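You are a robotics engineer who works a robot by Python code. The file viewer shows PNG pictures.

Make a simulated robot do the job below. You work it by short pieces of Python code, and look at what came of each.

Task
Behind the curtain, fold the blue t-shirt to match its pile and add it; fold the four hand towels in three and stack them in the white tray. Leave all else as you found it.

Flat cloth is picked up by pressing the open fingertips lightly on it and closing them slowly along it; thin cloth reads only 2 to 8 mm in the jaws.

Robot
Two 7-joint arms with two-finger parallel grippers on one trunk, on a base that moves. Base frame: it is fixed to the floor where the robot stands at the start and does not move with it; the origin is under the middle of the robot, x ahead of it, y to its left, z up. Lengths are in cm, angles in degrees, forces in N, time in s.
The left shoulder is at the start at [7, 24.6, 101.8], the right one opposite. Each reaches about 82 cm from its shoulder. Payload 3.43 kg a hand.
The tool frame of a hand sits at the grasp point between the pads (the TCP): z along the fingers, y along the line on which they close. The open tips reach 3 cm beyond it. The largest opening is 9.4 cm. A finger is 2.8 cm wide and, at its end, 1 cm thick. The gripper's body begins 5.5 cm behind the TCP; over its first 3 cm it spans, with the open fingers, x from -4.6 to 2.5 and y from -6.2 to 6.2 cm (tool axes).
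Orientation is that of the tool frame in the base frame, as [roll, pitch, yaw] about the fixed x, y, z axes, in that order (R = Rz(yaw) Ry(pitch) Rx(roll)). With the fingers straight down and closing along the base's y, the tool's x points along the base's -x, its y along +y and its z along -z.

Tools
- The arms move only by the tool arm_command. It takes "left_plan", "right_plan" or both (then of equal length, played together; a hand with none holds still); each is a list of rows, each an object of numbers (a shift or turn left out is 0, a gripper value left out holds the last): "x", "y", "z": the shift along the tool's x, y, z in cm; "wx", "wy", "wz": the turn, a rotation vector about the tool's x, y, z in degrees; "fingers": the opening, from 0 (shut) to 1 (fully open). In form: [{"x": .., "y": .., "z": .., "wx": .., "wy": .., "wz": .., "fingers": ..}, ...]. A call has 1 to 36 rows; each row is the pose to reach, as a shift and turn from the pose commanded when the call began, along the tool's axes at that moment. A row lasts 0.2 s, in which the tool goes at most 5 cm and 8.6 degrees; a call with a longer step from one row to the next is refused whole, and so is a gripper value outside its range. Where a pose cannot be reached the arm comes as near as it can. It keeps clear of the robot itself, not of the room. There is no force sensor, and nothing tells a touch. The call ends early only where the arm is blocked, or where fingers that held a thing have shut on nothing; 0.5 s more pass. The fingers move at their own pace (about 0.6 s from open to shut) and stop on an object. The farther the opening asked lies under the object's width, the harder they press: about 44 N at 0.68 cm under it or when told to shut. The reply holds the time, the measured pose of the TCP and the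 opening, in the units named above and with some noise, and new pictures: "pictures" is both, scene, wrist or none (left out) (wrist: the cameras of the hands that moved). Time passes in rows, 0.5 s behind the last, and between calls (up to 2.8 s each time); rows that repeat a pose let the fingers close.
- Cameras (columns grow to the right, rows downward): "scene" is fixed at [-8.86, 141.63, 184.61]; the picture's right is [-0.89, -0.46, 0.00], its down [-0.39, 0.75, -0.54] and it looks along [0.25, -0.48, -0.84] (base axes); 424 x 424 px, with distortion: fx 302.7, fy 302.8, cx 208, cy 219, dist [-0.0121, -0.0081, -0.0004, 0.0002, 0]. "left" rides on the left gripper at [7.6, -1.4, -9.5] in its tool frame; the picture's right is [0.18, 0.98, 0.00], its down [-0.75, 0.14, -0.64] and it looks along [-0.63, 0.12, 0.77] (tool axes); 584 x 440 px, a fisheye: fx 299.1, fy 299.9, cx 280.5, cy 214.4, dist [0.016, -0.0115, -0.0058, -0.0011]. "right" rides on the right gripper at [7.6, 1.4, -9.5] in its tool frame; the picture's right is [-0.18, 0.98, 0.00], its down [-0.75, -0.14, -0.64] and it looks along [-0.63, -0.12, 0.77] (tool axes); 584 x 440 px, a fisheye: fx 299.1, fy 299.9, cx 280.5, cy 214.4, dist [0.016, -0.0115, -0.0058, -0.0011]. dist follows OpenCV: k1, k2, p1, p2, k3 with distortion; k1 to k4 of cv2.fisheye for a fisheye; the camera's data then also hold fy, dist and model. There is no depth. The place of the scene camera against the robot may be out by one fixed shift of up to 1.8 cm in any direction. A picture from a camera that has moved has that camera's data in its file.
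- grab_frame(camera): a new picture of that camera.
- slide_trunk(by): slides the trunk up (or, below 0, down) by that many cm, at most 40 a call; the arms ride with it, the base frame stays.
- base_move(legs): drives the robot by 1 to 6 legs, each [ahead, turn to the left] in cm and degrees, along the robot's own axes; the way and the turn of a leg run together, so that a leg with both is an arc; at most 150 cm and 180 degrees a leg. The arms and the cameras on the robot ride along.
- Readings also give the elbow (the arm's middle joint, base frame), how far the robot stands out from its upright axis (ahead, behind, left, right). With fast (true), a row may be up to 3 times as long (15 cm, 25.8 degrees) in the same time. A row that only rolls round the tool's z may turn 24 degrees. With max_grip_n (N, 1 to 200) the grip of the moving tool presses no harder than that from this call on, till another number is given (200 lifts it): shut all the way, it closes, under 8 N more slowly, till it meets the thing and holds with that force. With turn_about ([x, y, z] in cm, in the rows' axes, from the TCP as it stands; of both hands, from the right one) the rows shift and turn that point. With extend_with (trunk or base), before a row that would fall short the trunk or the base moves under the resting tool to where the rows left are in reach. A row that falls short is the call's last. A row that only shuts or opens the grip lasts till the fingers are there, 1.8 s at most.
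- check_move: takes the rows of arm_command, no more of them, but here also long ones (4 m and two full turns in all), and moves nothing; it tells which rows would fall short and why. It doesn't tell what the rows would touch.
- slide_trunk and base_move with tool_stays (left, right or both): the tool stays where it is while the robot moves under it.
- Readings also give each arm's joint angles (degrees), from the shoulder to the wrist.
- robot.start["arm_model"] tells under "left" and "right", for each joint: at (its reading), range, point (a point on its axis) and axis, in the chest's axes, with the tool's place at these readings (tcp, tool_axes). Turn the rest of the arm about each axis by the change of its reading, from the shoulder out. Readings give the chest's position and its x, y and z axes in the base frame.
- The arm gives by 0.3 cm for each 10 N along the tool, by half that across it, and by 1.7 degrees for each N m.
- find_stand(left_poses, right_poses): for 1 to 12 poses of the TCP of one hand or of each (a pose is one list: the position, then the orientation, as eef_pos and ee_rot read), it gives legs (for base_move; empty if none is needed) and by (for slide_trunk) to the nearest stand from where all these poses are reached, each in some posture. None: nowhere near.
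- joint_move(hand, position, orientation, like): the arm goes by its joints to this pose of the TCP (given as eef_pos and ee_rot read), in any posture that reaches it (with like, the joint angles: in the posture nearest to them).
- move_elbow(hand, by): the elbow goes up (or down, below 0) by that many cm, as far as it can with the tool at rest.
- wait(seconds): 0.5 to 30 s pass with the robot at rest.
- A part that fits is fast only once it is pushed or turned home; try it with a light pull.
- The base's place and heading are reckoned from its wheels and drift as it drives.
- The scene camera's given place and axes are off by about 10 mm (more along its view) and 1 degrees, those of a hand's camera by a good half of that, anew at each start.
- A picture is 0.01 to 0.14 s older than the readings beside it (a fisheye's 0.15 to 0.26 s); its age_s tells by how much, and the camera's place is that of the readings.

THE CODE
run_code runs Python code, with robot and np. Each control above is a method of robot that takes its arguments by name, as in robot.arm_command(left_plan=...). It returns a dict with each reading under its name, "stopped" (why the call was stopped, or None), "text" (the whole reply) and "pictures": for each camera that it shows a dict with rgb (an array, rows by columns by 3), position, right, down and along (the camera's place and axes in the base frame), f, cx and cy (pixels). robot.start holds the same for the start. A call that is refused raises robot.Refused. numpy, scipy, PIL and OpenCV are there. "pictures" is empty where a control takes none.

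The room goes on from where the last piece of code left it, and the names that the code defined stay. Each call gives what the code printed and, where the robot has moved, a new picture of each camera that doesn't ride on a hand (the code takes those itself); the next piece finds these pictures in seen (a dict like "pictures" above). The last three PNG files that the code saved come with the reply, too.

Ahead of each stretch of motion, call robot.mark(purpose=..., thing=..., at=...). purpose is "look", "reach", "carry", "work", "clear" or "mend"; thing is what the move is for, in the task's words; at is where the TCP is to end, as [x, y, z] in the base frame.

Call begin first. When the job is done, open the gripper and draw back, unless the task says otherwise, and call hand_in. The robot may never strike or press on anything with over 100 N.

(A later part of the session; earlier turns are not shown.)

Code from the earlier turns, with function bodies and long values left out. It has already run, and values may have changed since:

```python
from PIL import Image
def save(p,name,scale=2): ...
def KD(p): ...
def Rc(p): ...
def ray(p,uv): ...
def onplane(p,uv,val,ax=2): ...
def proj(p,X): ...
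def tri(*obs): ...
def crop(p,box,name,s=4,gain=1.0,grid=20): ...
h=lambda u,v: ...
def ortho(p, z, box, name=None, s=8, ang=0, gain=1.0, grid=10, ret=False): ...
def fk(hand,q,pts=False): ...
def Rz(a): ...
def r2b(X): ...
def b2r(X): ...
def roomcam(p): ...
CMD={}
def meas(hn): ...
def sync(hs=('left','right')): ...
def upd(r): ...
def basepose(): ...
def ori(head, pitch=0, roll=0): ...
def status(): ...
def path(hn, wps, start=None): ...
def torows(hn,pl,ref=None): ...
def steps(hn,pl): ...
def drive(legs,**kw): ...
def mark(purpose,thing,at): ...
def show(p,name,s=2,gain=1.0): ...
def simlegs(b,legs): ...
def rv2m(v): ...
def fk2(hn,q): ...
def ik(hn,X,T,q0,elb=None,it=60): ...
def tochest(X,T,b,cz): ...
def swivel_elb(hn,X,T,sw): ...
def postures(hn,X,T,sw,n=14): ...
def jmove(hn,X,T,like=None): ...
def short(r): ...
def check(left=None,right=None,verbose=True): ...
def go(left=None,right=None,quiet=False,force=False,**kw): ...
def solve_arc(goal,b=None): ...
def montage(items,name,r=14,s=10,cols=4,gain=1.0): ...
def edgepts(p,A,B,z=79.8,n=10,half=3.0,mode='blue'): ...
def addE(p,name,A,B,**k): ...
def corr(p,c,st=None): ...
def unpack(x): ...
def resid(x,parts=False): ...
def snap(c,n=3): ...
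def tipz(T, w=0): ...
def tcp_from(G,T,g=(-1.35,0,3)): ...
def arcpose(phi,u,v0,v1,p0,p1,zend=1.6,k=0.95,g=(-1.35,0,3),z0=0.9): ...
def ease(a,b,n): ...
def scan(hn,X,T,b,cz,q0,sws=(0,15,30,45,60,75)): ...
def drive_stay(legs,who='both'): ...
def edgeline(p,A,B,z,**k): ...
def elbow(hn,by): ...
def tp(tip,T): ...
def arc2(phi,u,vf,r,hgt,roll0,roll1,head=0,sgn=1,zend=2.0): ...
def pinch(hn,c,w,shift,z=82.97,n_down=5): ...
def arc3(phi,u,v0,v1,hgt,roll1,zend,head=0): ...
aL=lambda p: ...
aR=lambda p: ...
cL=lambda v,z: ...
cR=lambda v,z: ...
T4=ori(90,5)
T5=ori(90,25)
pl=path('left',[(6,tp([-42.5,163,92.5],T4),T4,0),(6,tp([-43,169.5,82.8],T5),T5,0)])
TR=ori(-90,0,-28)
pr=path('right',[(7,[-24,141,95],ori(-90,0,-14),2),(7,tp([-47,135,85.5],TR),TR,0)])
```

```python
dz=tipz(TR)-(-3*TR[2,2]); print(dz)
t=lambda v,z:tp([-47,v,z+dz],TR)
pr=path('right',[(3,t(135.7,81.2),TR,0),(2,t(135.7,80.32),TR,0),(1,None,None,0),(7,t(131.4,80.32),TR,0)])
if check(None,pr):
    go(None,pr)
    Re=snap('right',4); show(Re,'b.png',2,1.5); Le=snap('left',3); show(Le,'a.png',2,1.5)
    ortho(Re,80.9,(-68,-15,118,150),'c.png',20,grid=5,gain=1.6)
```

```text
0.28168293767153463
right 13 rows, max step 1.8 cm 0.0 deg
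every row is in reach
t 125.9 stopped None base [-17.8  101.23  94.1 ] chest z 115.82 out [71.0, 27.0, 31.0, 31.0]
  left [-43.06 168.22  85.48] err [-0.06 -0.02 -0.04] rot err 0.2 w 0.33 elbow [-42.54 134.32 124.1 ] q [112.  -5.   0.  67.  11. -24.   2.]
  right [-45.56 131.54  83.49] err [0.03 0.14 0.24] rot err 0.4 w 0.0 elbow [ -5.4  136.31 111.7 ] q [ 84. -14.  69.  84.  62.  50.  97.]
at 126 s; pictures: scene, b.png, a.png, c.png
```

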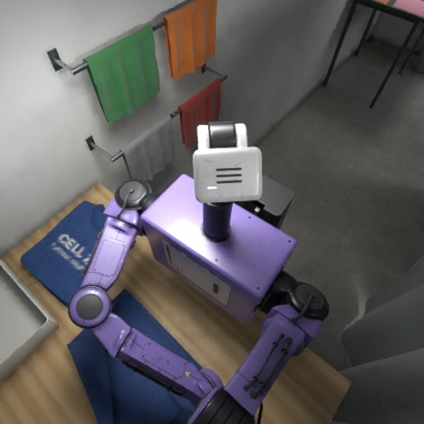

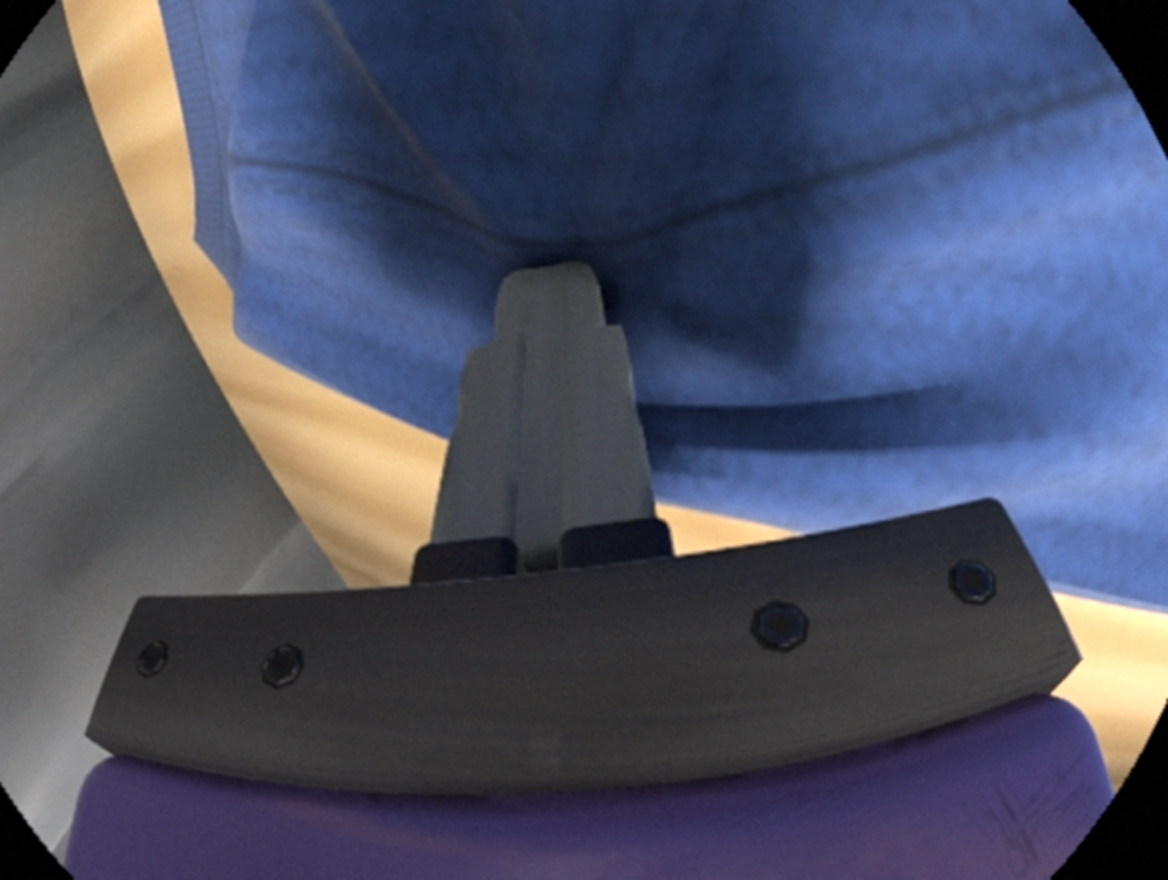

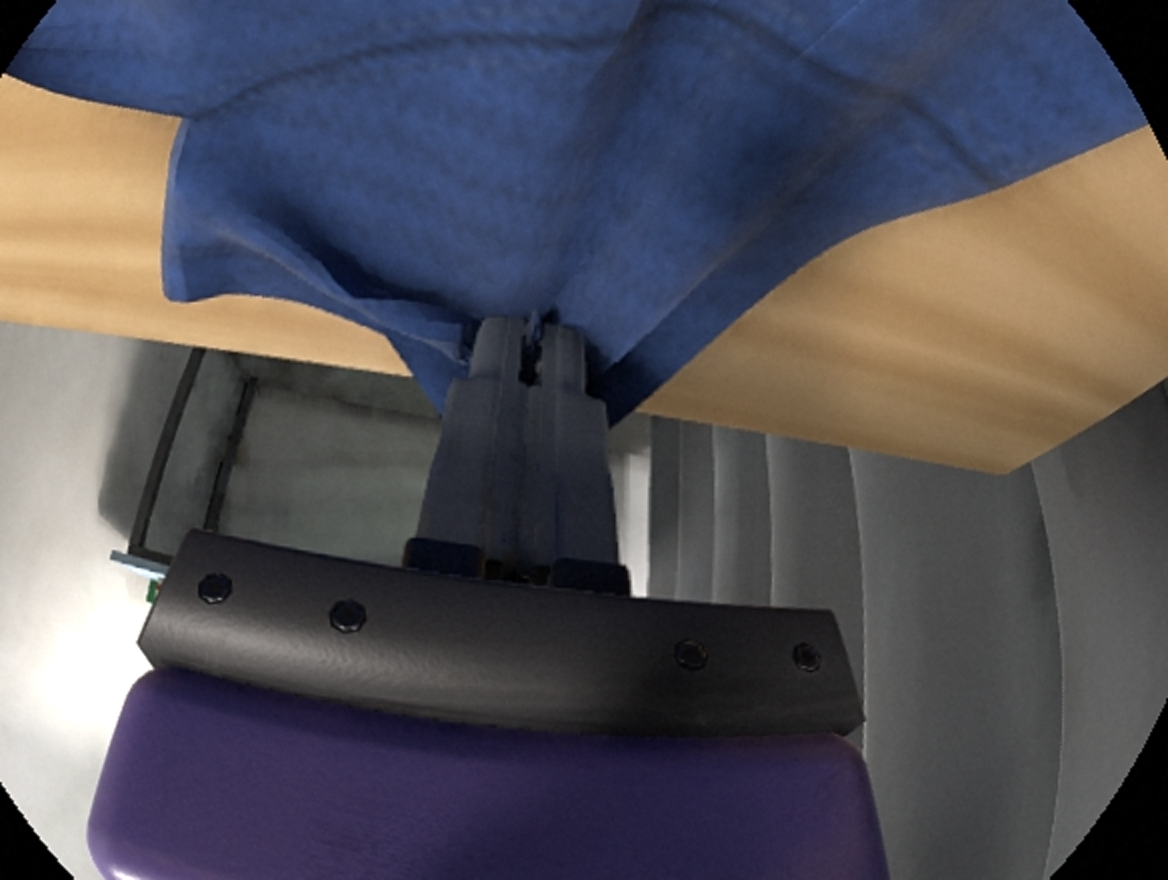

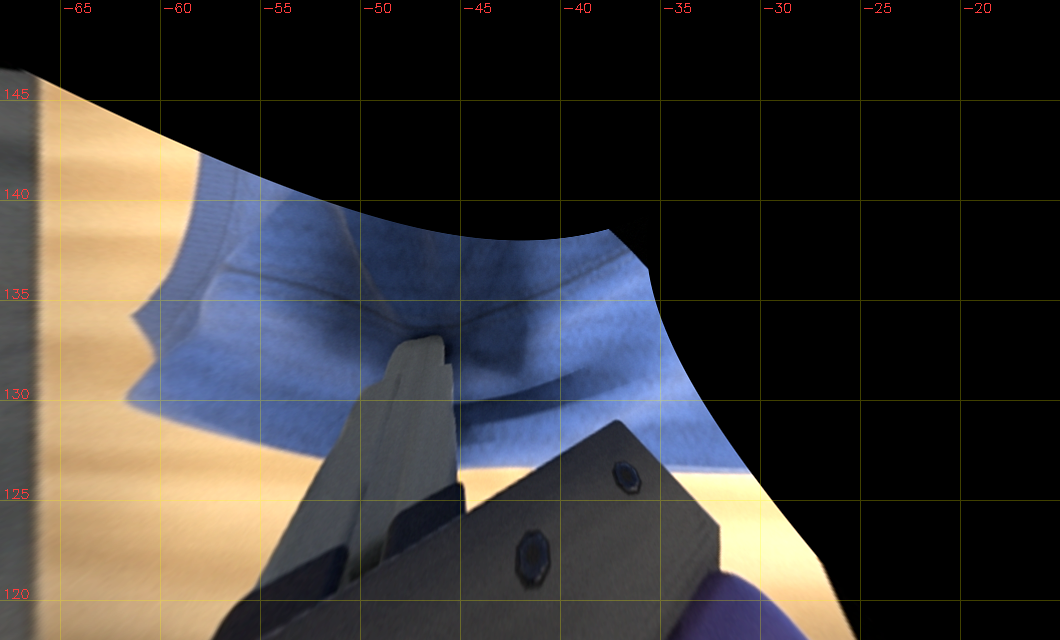

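```python
pr=path('right',[(4,t(129.4,80.32),TR,0),(7,None,None,0),(3,t(129.4,84.5),TR,0),(10,[-20,142,97],ori(-90,0,-10),3.5)])
XL=CMD['left'][0]
pl=path('left',[(4,None,None,0),(4,None,None,5),(3,XL+[0,-1,3],None,5),(13,[-43,158,100],ori(90,-8),4)])
if check(pl,pr):
    go(pl,pr)
    Le,Re,Se=snap('left',4),snap('right',4),snap('scene',4); show(Le,'a.png',2,1.5);show(Re,'b.png',2,1.3)
    a=ortho(Re,80.6,(-68,17,118,160),None,14,grid=5,gain=1.3); b_=ortho(Le,80.3,(-68,17,140,182),None,14,grid=5,gain=1.5)
    Image.fromarray(np.vstack([b_,a])).save('c.png')
```

```text
left 24 rows, max step 1.3 cm 2.5 deg
right 24 rows, max step 4.9 cm 1.8 deg
every row is in reach
t 131.9 stopped None base [-17.8  101.23  94.1 ] chest z 115.79 out [67.0, 27.0, 31.0, 43.0]
  left [-43.06 158.09  99.92] err [-0.06  0.09 -0.08] rot err 0.1 w 4.16 elbow [-42.98 130.1  132.6 ] q [131.  -3.   3.  71.  23. -81.  23.]
  right [-20.   141.98  97.01] err [ 0.   -0.02  0.01] rot err 0.5 w 3.5 elbow [ 15.55 136.33 123.8 ] q [109.  28.  71. 114.  82.  76.  63.]
at 132 s; pictures: scene, a.png, b.png, c.png
```

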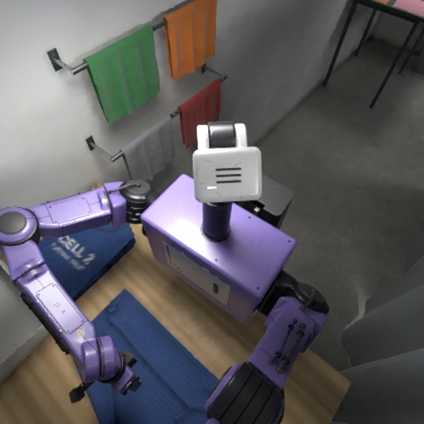

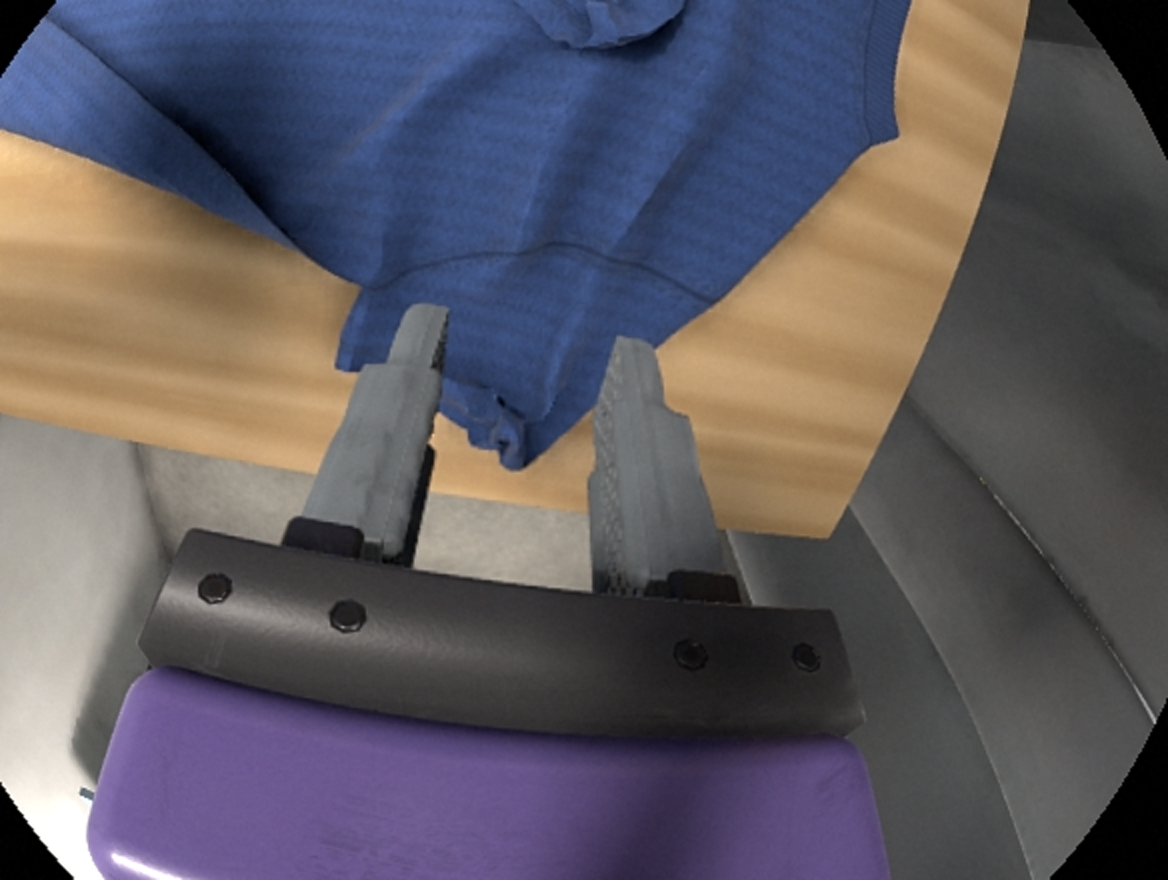

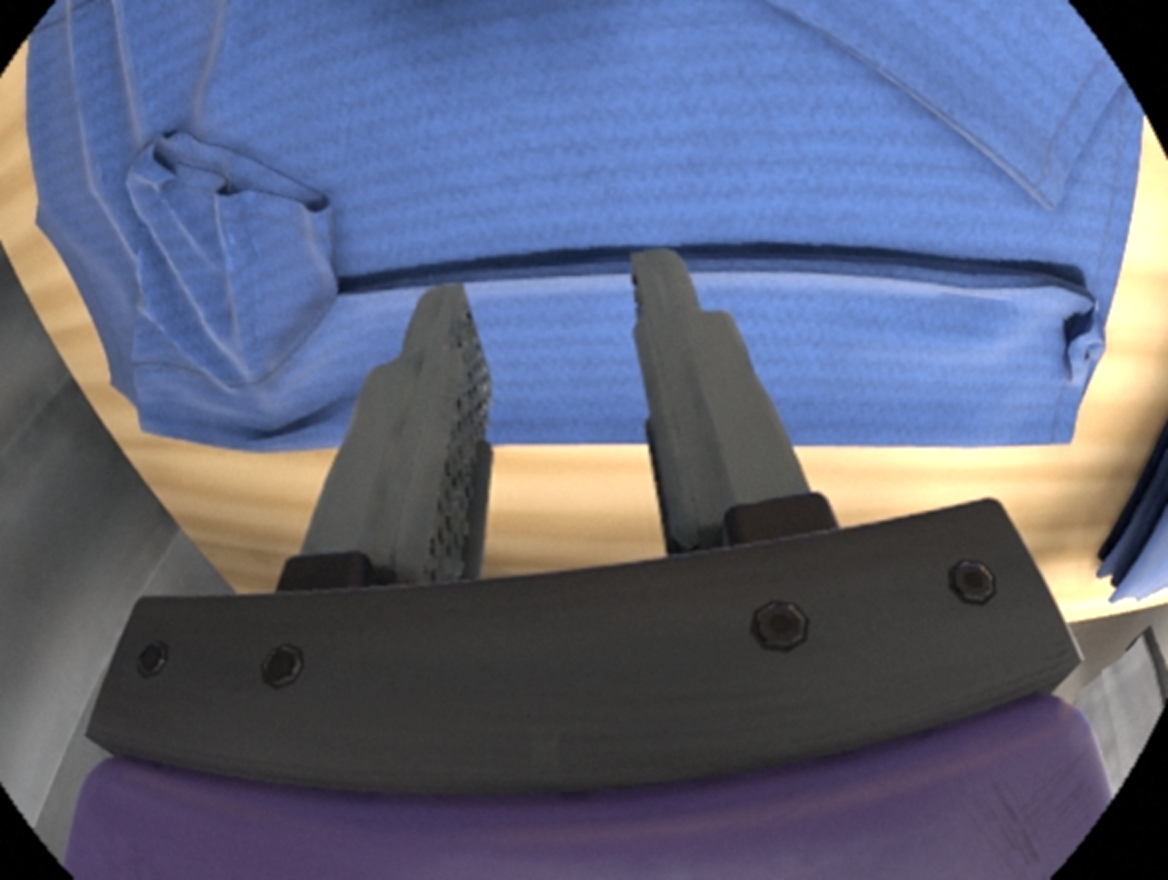

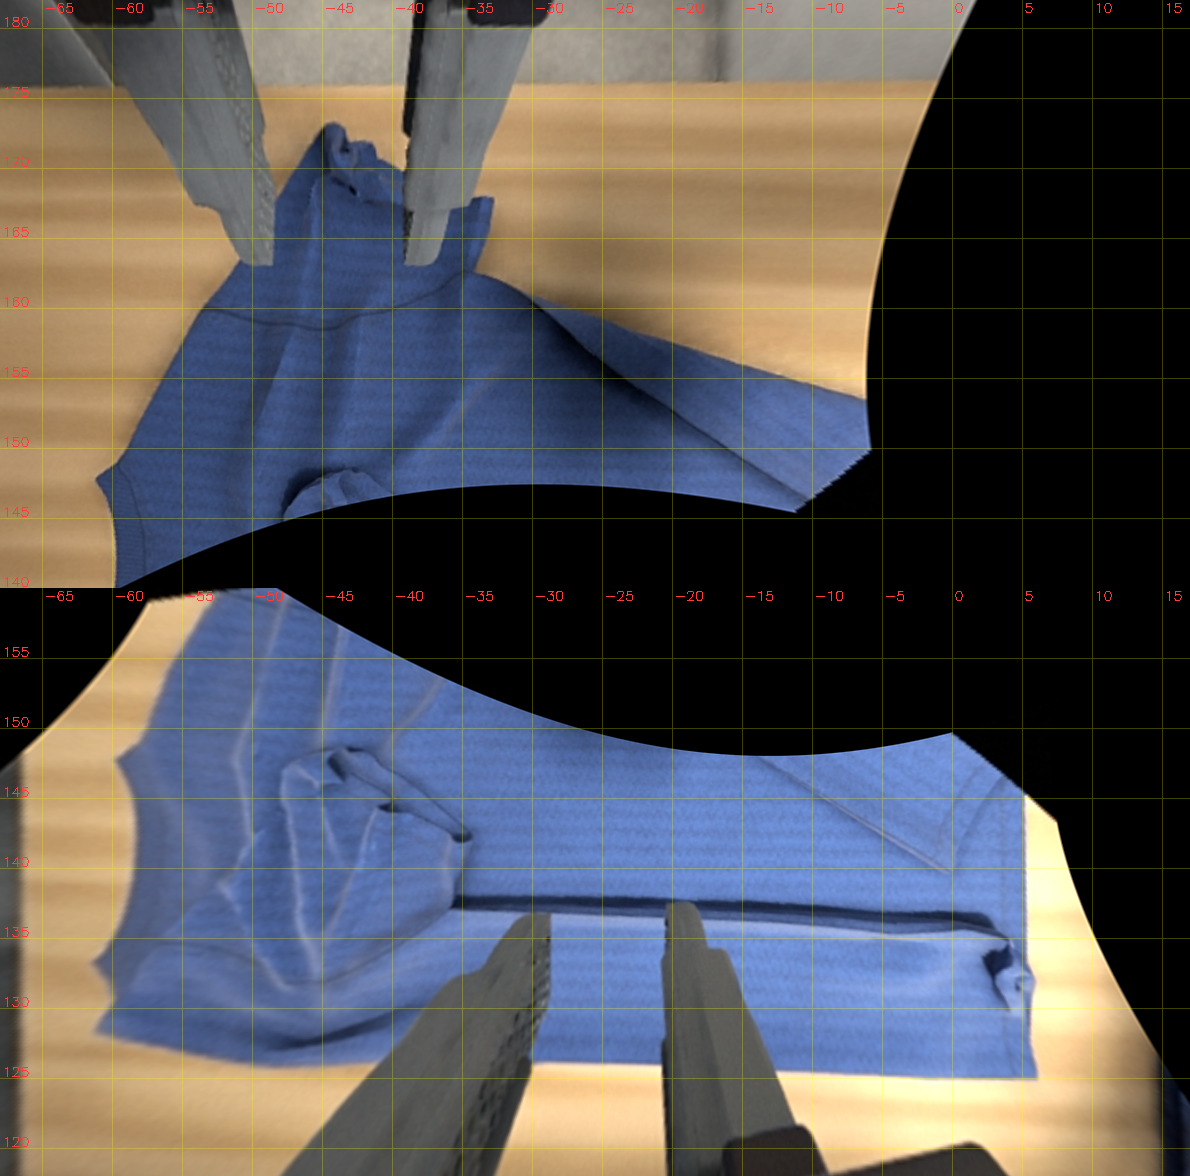

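```python
TRh=ori(-32); TLh=ori(90,22)
pl=path('left',[(12,tp([-44,171,86],TLh),TLh,4.2)])
pr=path('right',[(12,[0,140.5,87.5],TRh,3.4)])
if check(pl,pr):
    go(pl,pr)
    Lf,Rf=snap('left',6),snap('right',6); crop(Lf,(130,30,450,300),'a.png',4,1.6);crop(Rf,(130,0,450,300),'b.png',4,1.4)
    a=ortho(Rf,80.45,(-15,12,128,156),None,24,grid=5,gain=1.3); b_=ortho(Lf,80.5,(-58,-28,150,178),None,24,grid=5,gain=1.5)
    Image.fromarray(np.hstack([b_,a])).save('c.png')
```

```text
left 12 rows, max step 1.4 cm 2.5 deg
right 12 rows, max step 1.8 cm 4.9 deg
every row is in reach
t 134.9 stopped None base [-17.8  101.23  94.1 ] chest z 115.79 out [73.0, 27.0, 31.0, 55.0]
  left [-44.05 169.91  88.72] err [-0.05  0.04 -0.06] rot err 0.3 w 4.16 elbow [-43.17 134.37 124.  ] q [112.  -4.  -0.  59.  12. -37.   6.]
  right [  0.07 140.47  87.51] err [ 0.07 -0.03  0.01] rot err 0.2 w 3.5 elbow [ 27.29 128.83 122.4 ] q [118.  55.  43. 129.  67.  73.  -6.]
at 135 s; pictures: scene, a.png, b.png, c.png
```

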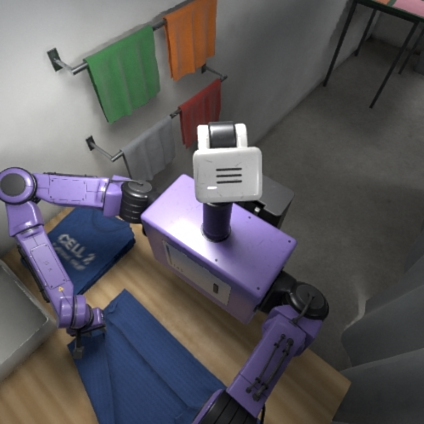

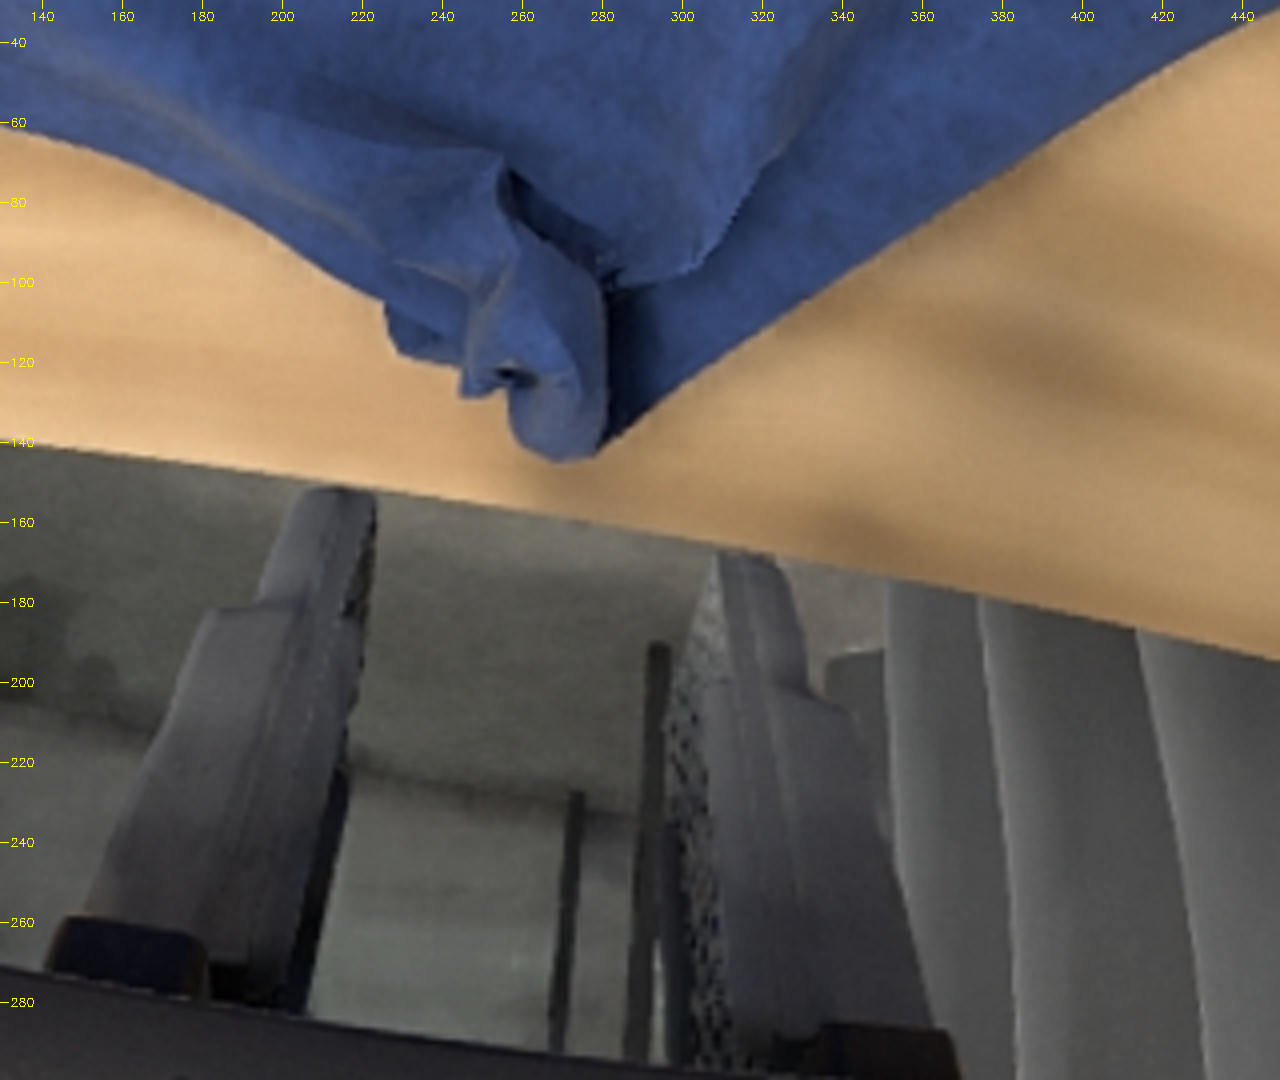

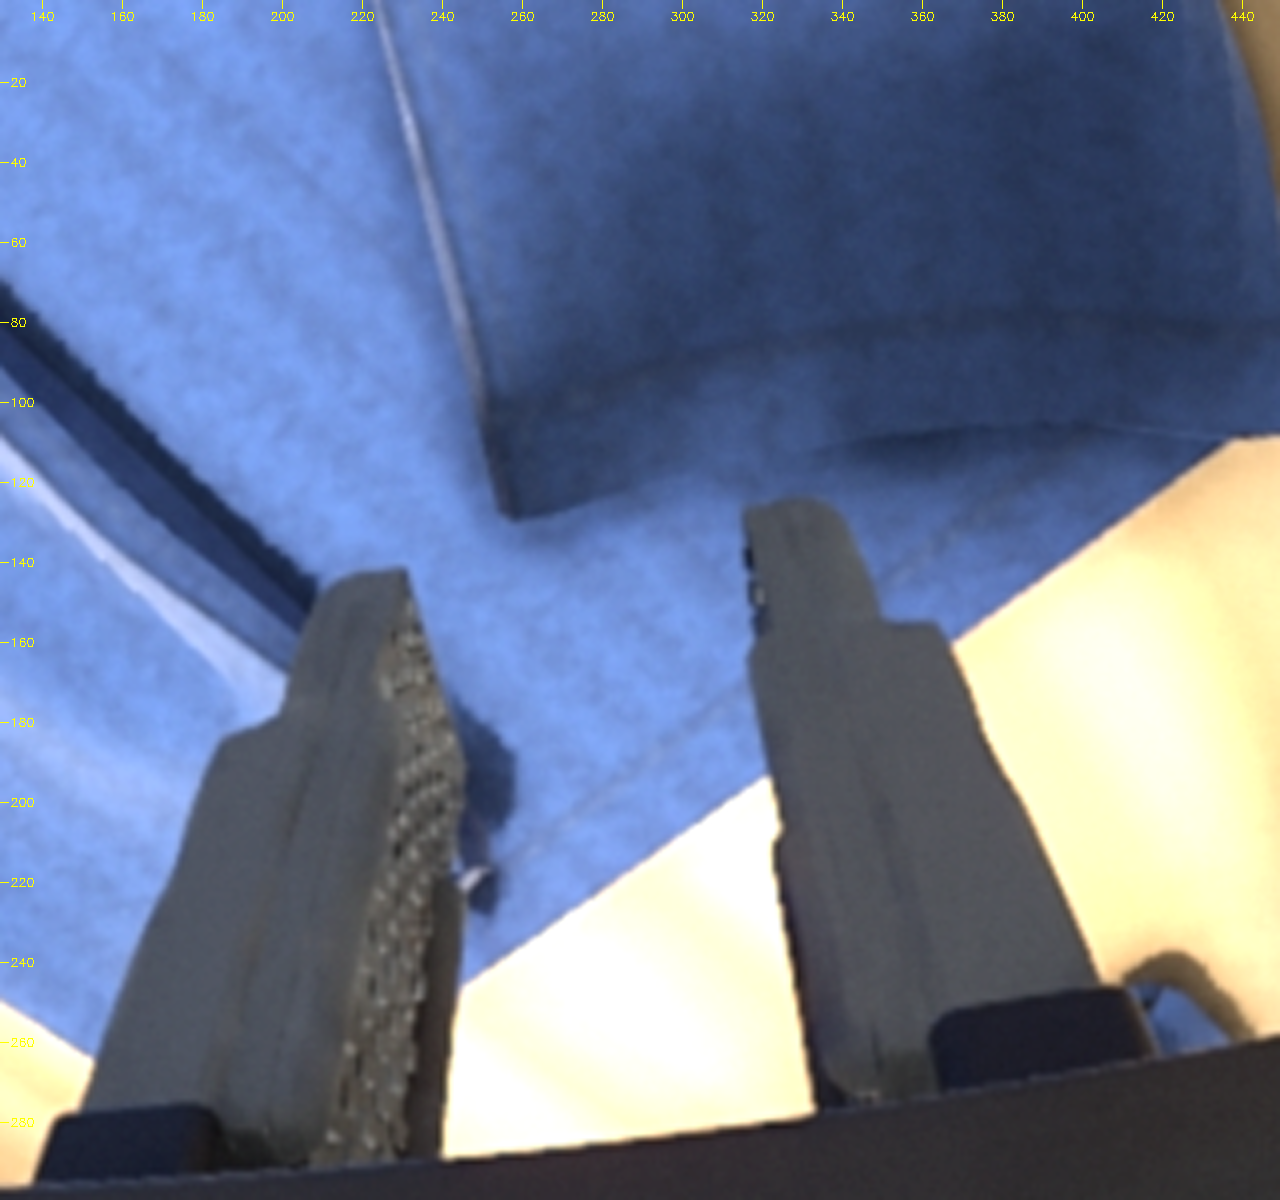

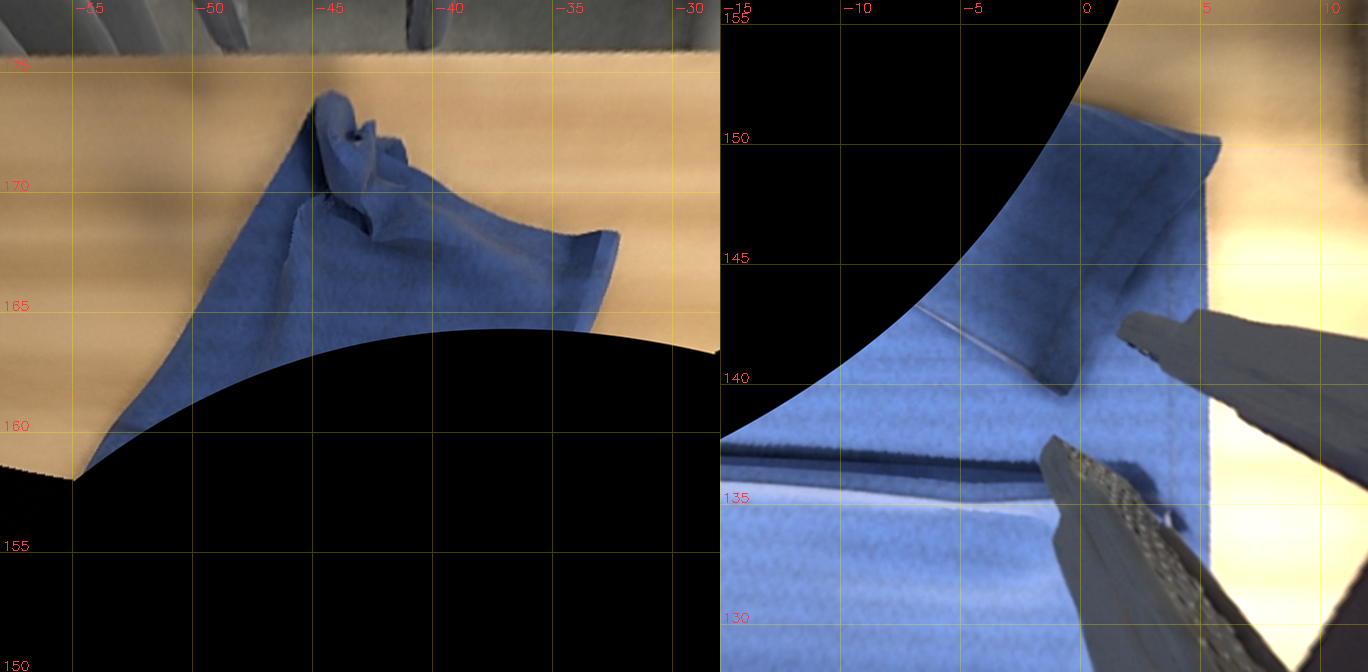

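```python
print('corner',tri((Re,h(1051,206)),(Rf,(257.5,129))),'tongue',tri((Le,h(515,469)),(Lf,(271,144.5))))
d=np.array([np.cos(np.radians(58)),np.sin(np.radians(58)),0]); TRh=ori(-32,0,4)
Bp=np.array([-1.97,140.35,0])+2.6*d
def rp(w,z): return Bp+[0,0,z]-TRh@np.array([0,w/2,3])
pr=path('right',[(4,rp(3.1,81.3),TRh,3.1),(3,rp(3.1,80.42),TRh,3.1),(1,None,None,3.1)])
pr+= [[rp(max(w,.3),80.42),TRh,w] for w in np.linspace(3.1,0,8)[1:]]; pr+=[pr[-1]]*2
pl=path('left',[(4,tp([-44.1,172.3,82.2],TLh),TLh,4.2),(3,tp([-44.1,172.4,81.0],TLh),TLh,4.2),(1,None,None,4.2),(7,None,None,0),(2,None,None,0)])
if check(pl,pr):
    go(pl,pr)
    Lf,Rf=snap('left',4),snap('right',4); show(Lf,'a.png',2,1.6);show(Rf,'b.png',2,1.4)
```

```text
corner (array([ -0.91, 140.02,  81.47]), array([0.09, 0.09])) tongue (array([-44.16, 170.89,  83.37]), array([0.03, 0.03]))
left 17 rows, max step 1.3 cm 0.0 deg
right 17 rows, max step 1.2 cm 1.0 deg
every row is in reach
t 143.6 stopped None base [-17.8  101.23  94.1 ] chest z 115.79 out [74.0, 27.0, 31.0, 52.0]
  left [-44.14 171.33  83.77] err [-0.04  0.06 -0.01] rot err 0.3 w 0.63 elbow [-43.4  135.35 118.5 ] q [101.  -3.  -0.  47.  12. -38.   7.]
  right [ -0.81 142.21  83.49] err [-0.02 -0.04  0.09] rot err 0.2 w 0.23 elbow [ 24.78 131.63 121.21] q [111.  48.  43. 124.  61.  68.   2.]
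at 144 s; pictures: scene, a.png, b.png
```

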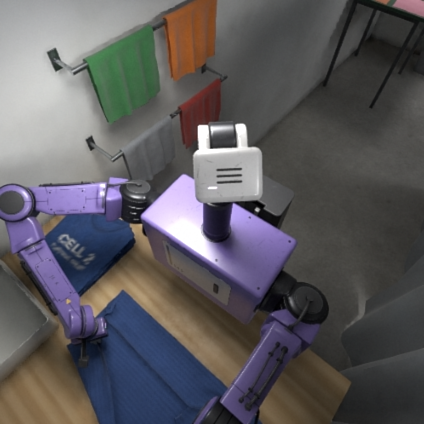

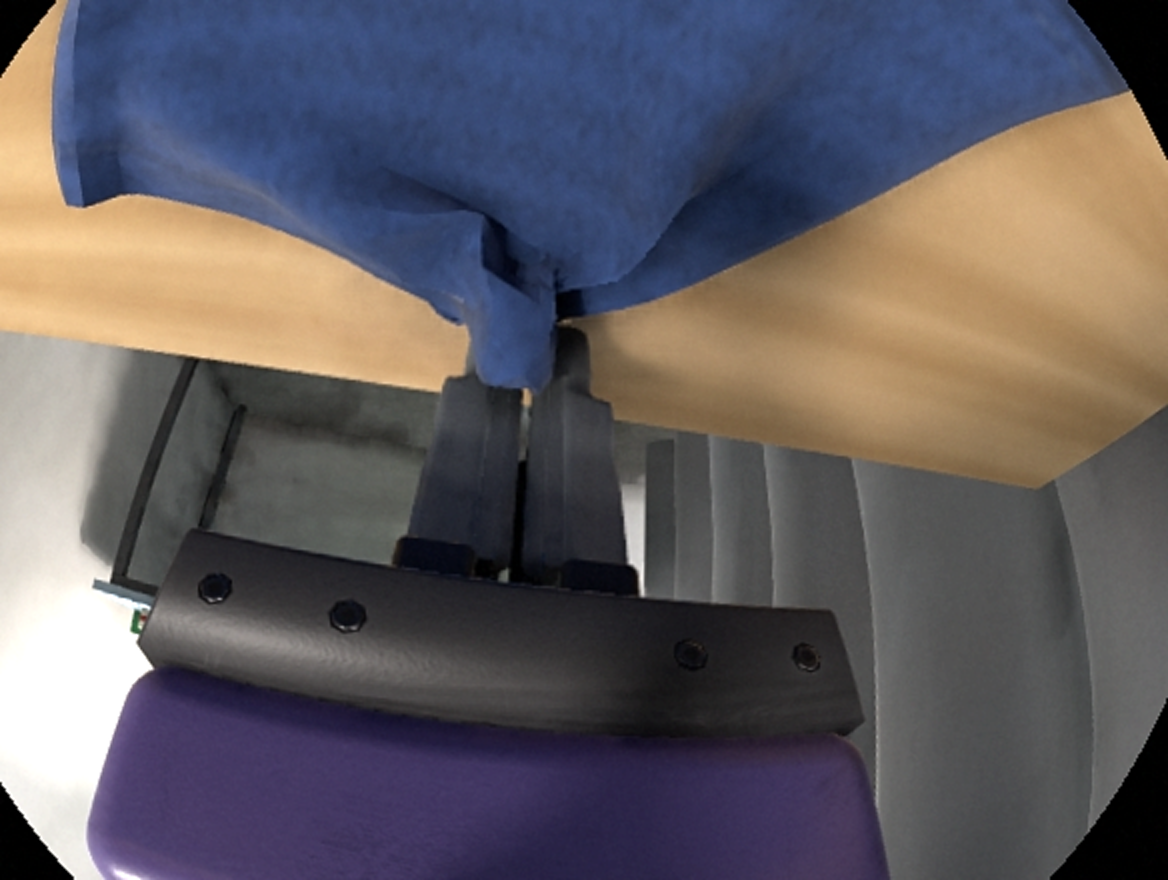

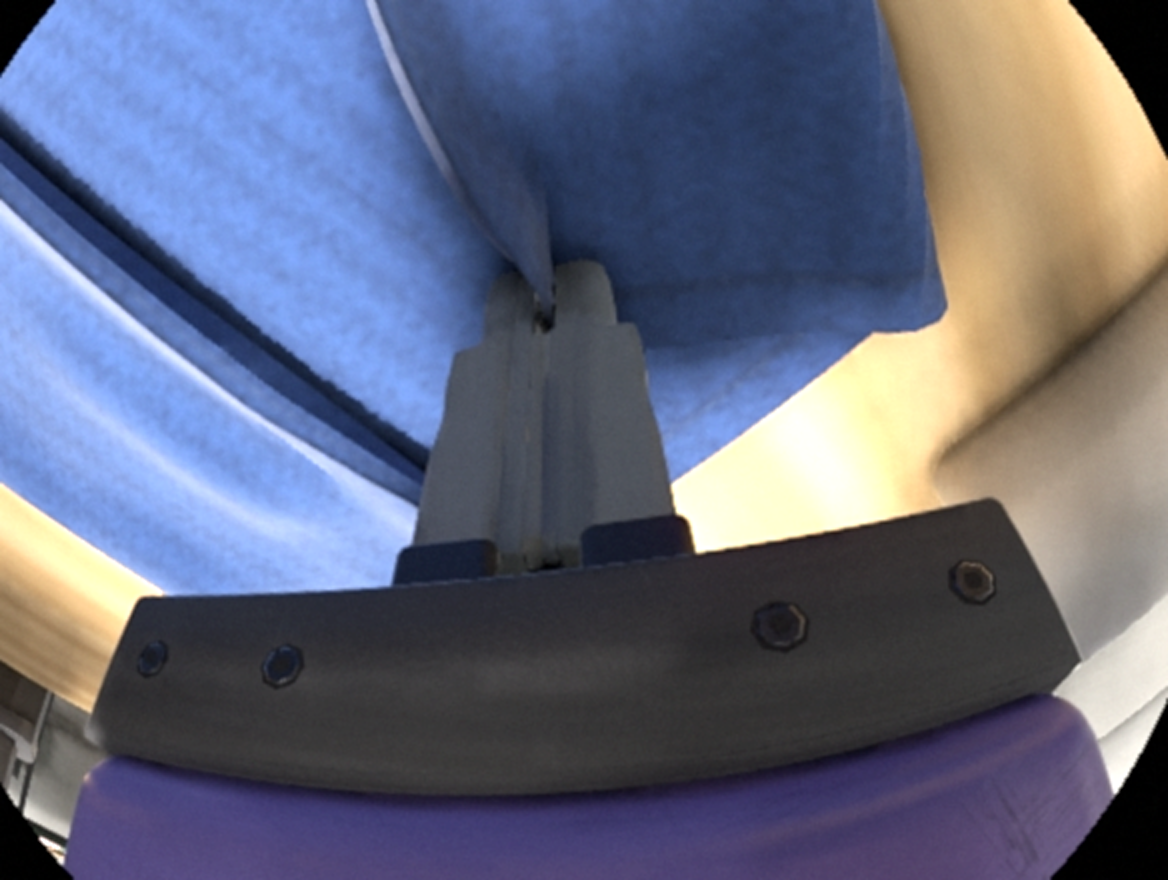

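```python
T0=ori(0); TLv=ori(90,5)
pr=path('right',[(5,tp([1,146,85],ori(-18)),ori(-18),0),(6,tp([3.6,153.3,87.0],T0),T0,0)])
pl=path('left',[(5,tp([-44.4,167,90.5],ori(90,15)),ori(90,15),0),(6,tp([-44.8,154.5,97],TLv),TLv,0)])
if check(pl,pr):
    mark('work','blue t-shirt',[-44.8,134.5,85])
    go(pl,pr)
    Lf,Rf,Sf=snap('left',4),snap('right',4),snap('scene',4); show(Lf,'a.png',2,1.6);show(Rf,'b.png',2,1.4)
    ortho(Sf,80.9,(-65,20,118,170),'c.png',14,grid=5,gain=1.8)
```

```text
left 11 rows, max step 2.6 cm 1.7 deg
right 11 rows, max step 1.5 cm 3.0 deg
every row is in reach
t 146.4 stopped None base [-17.8  101.23  94.1 ] chest z 115.78 out [59.0, 27.0, 31.0, 52.0]
  left [-44.87 154.35  99.93] err [-0.07  0.11 -0.06] rot err 0.2 w 0.63 elbow [-42.85 125.2  138.  ] q [146.  -3.   0.  96.  17. -53.   9.]
  right [  3.66 153.31  90.02] err [0.06 0.01 0.02] rot err 0.2 w 0.23 elbow [ 24.46 131.25 123.5 ] q [117.  47.  45. 102.  83.  74. -62.]
at 147 s; pictures: scene, a.png, b.png, c.png
```

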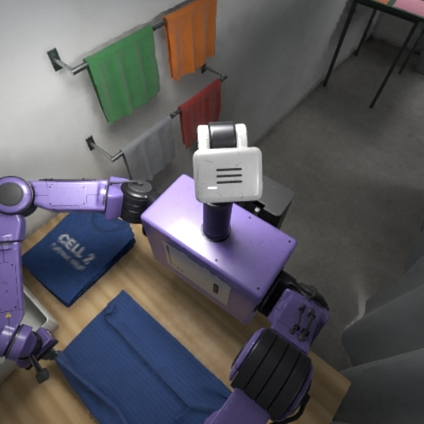

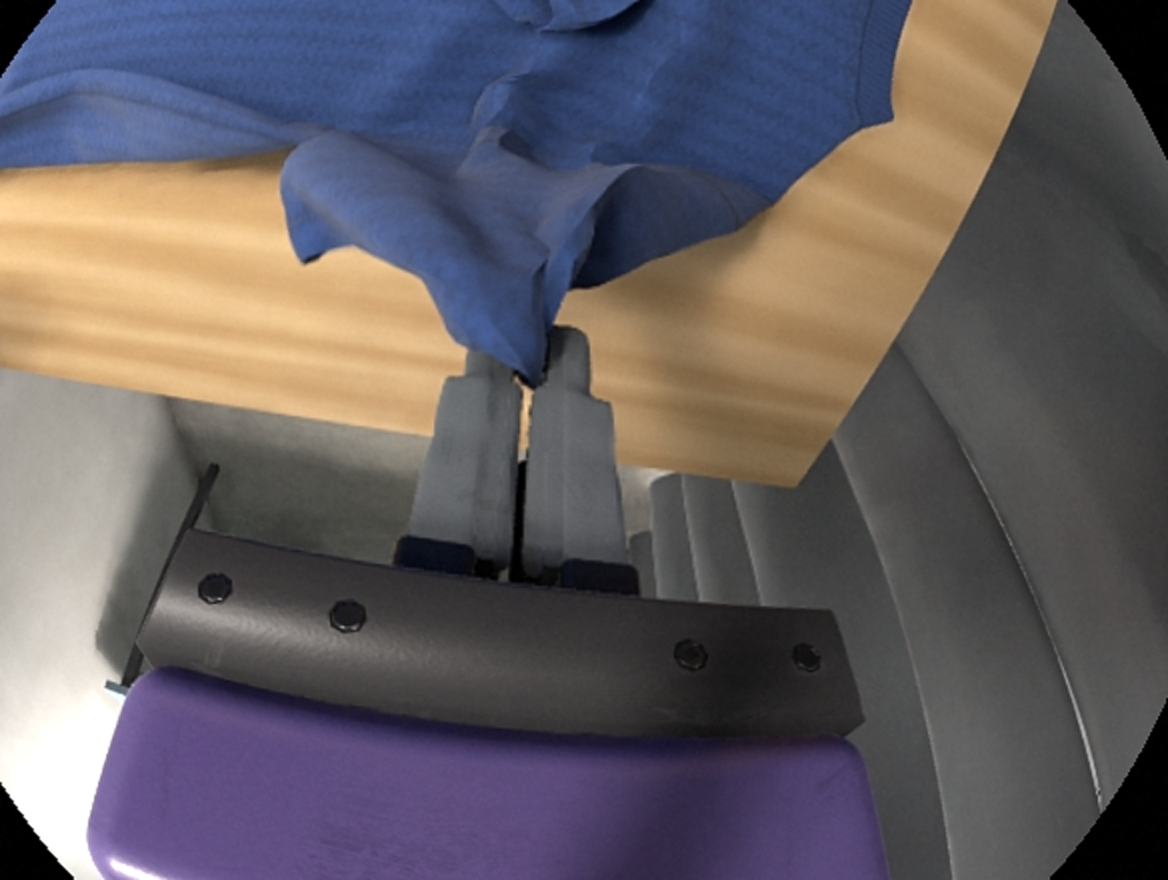

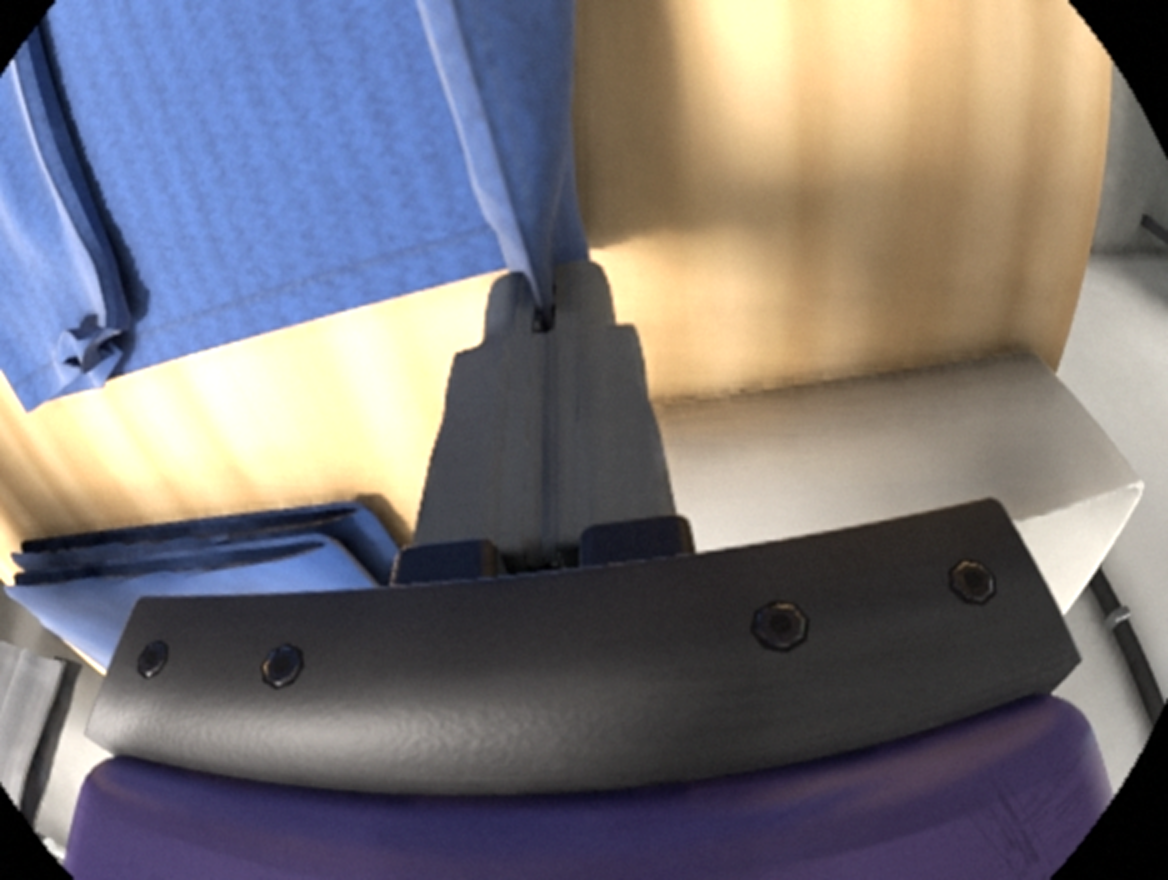

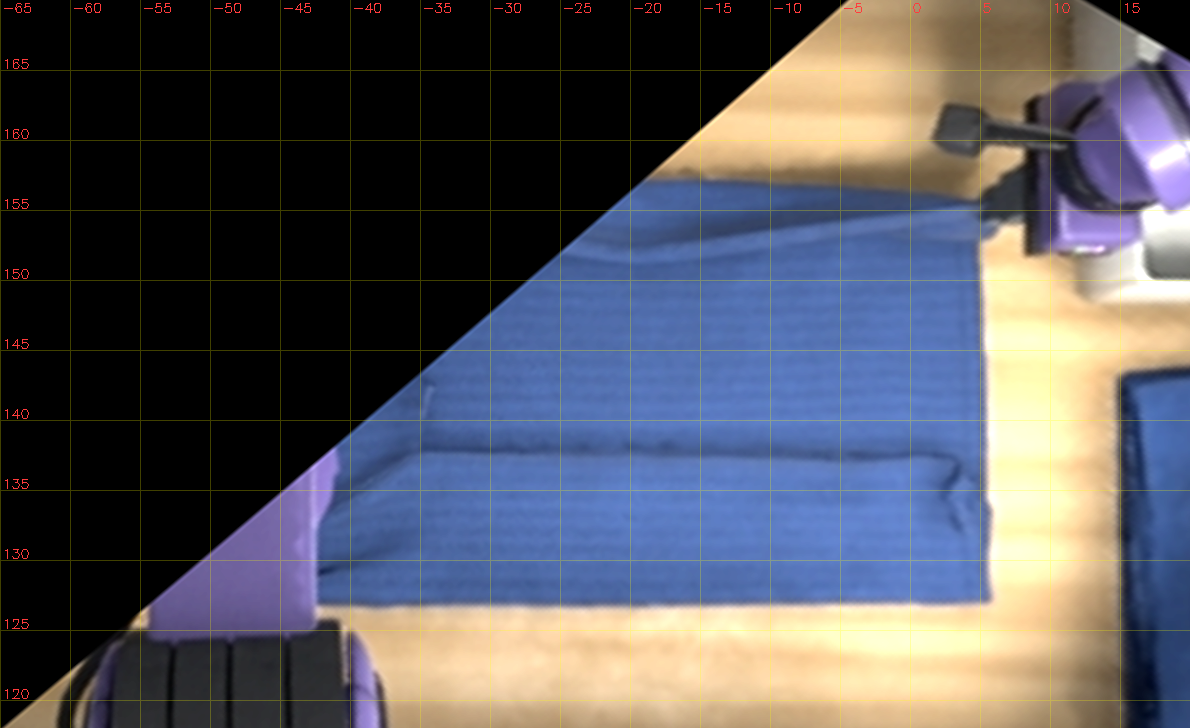

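```python
pl=[];pr=[]
for p in ease(93,165,13):
    a=np.radians(p); f=(p-90)/90
    T=ori(90,5-3*f); pl.append([tp([-44.8,153.8+19.3*np.cos(a),80.5+2*f+17.0*np.sin(a)],T),T,0])
    T=ori(0,0,35*f); pr.append([tp([3.6,153.4+7*np.cos(a),80.3+1.2*f+6.6*np.sin(a)],T),T,0])
if check(pl,pr):
    go(pl,pr)
    Lf,Rf,Sf=snap('left',4),snap('right',4),snap('scene',4); show(Lf,'a.png',2,1.6);show(Rf,'b.png',2,1.4)
    ortho(Sf,80.9,(-65,20,118,170),'c.png',14,grid=5,gain=1.8)
```

```text
left 13 rows, max step 2.9 cm 0.2 deg
right 13 rows, max step 0.9 cm 2.7 deg
every row is in reach
t 150.2 stopped None base [-17.8  101.23  94.1 ] chest z 115.79 out [45.0, 27.0, 31.0, 57.0]
  left [-44.88 135.    89.53] err [-0.08 -0.03 -0.03] rot err 0.1 w 0.63 elbow [-43.66 122.54 140.  ] q [152.  -1.   0. 137.   7. -15.  -4.]
  right [  3.61 145.12  85.67] err [ 0.01 -0.05  0.04] rot err 0.2 w 0.23 elbow [ 30.02 125.99 120.7 ] q [118.  62.  32. 136.  22.  65. -13.]
at 150 s; pictures: scene, a.png, b.png, c.png
```

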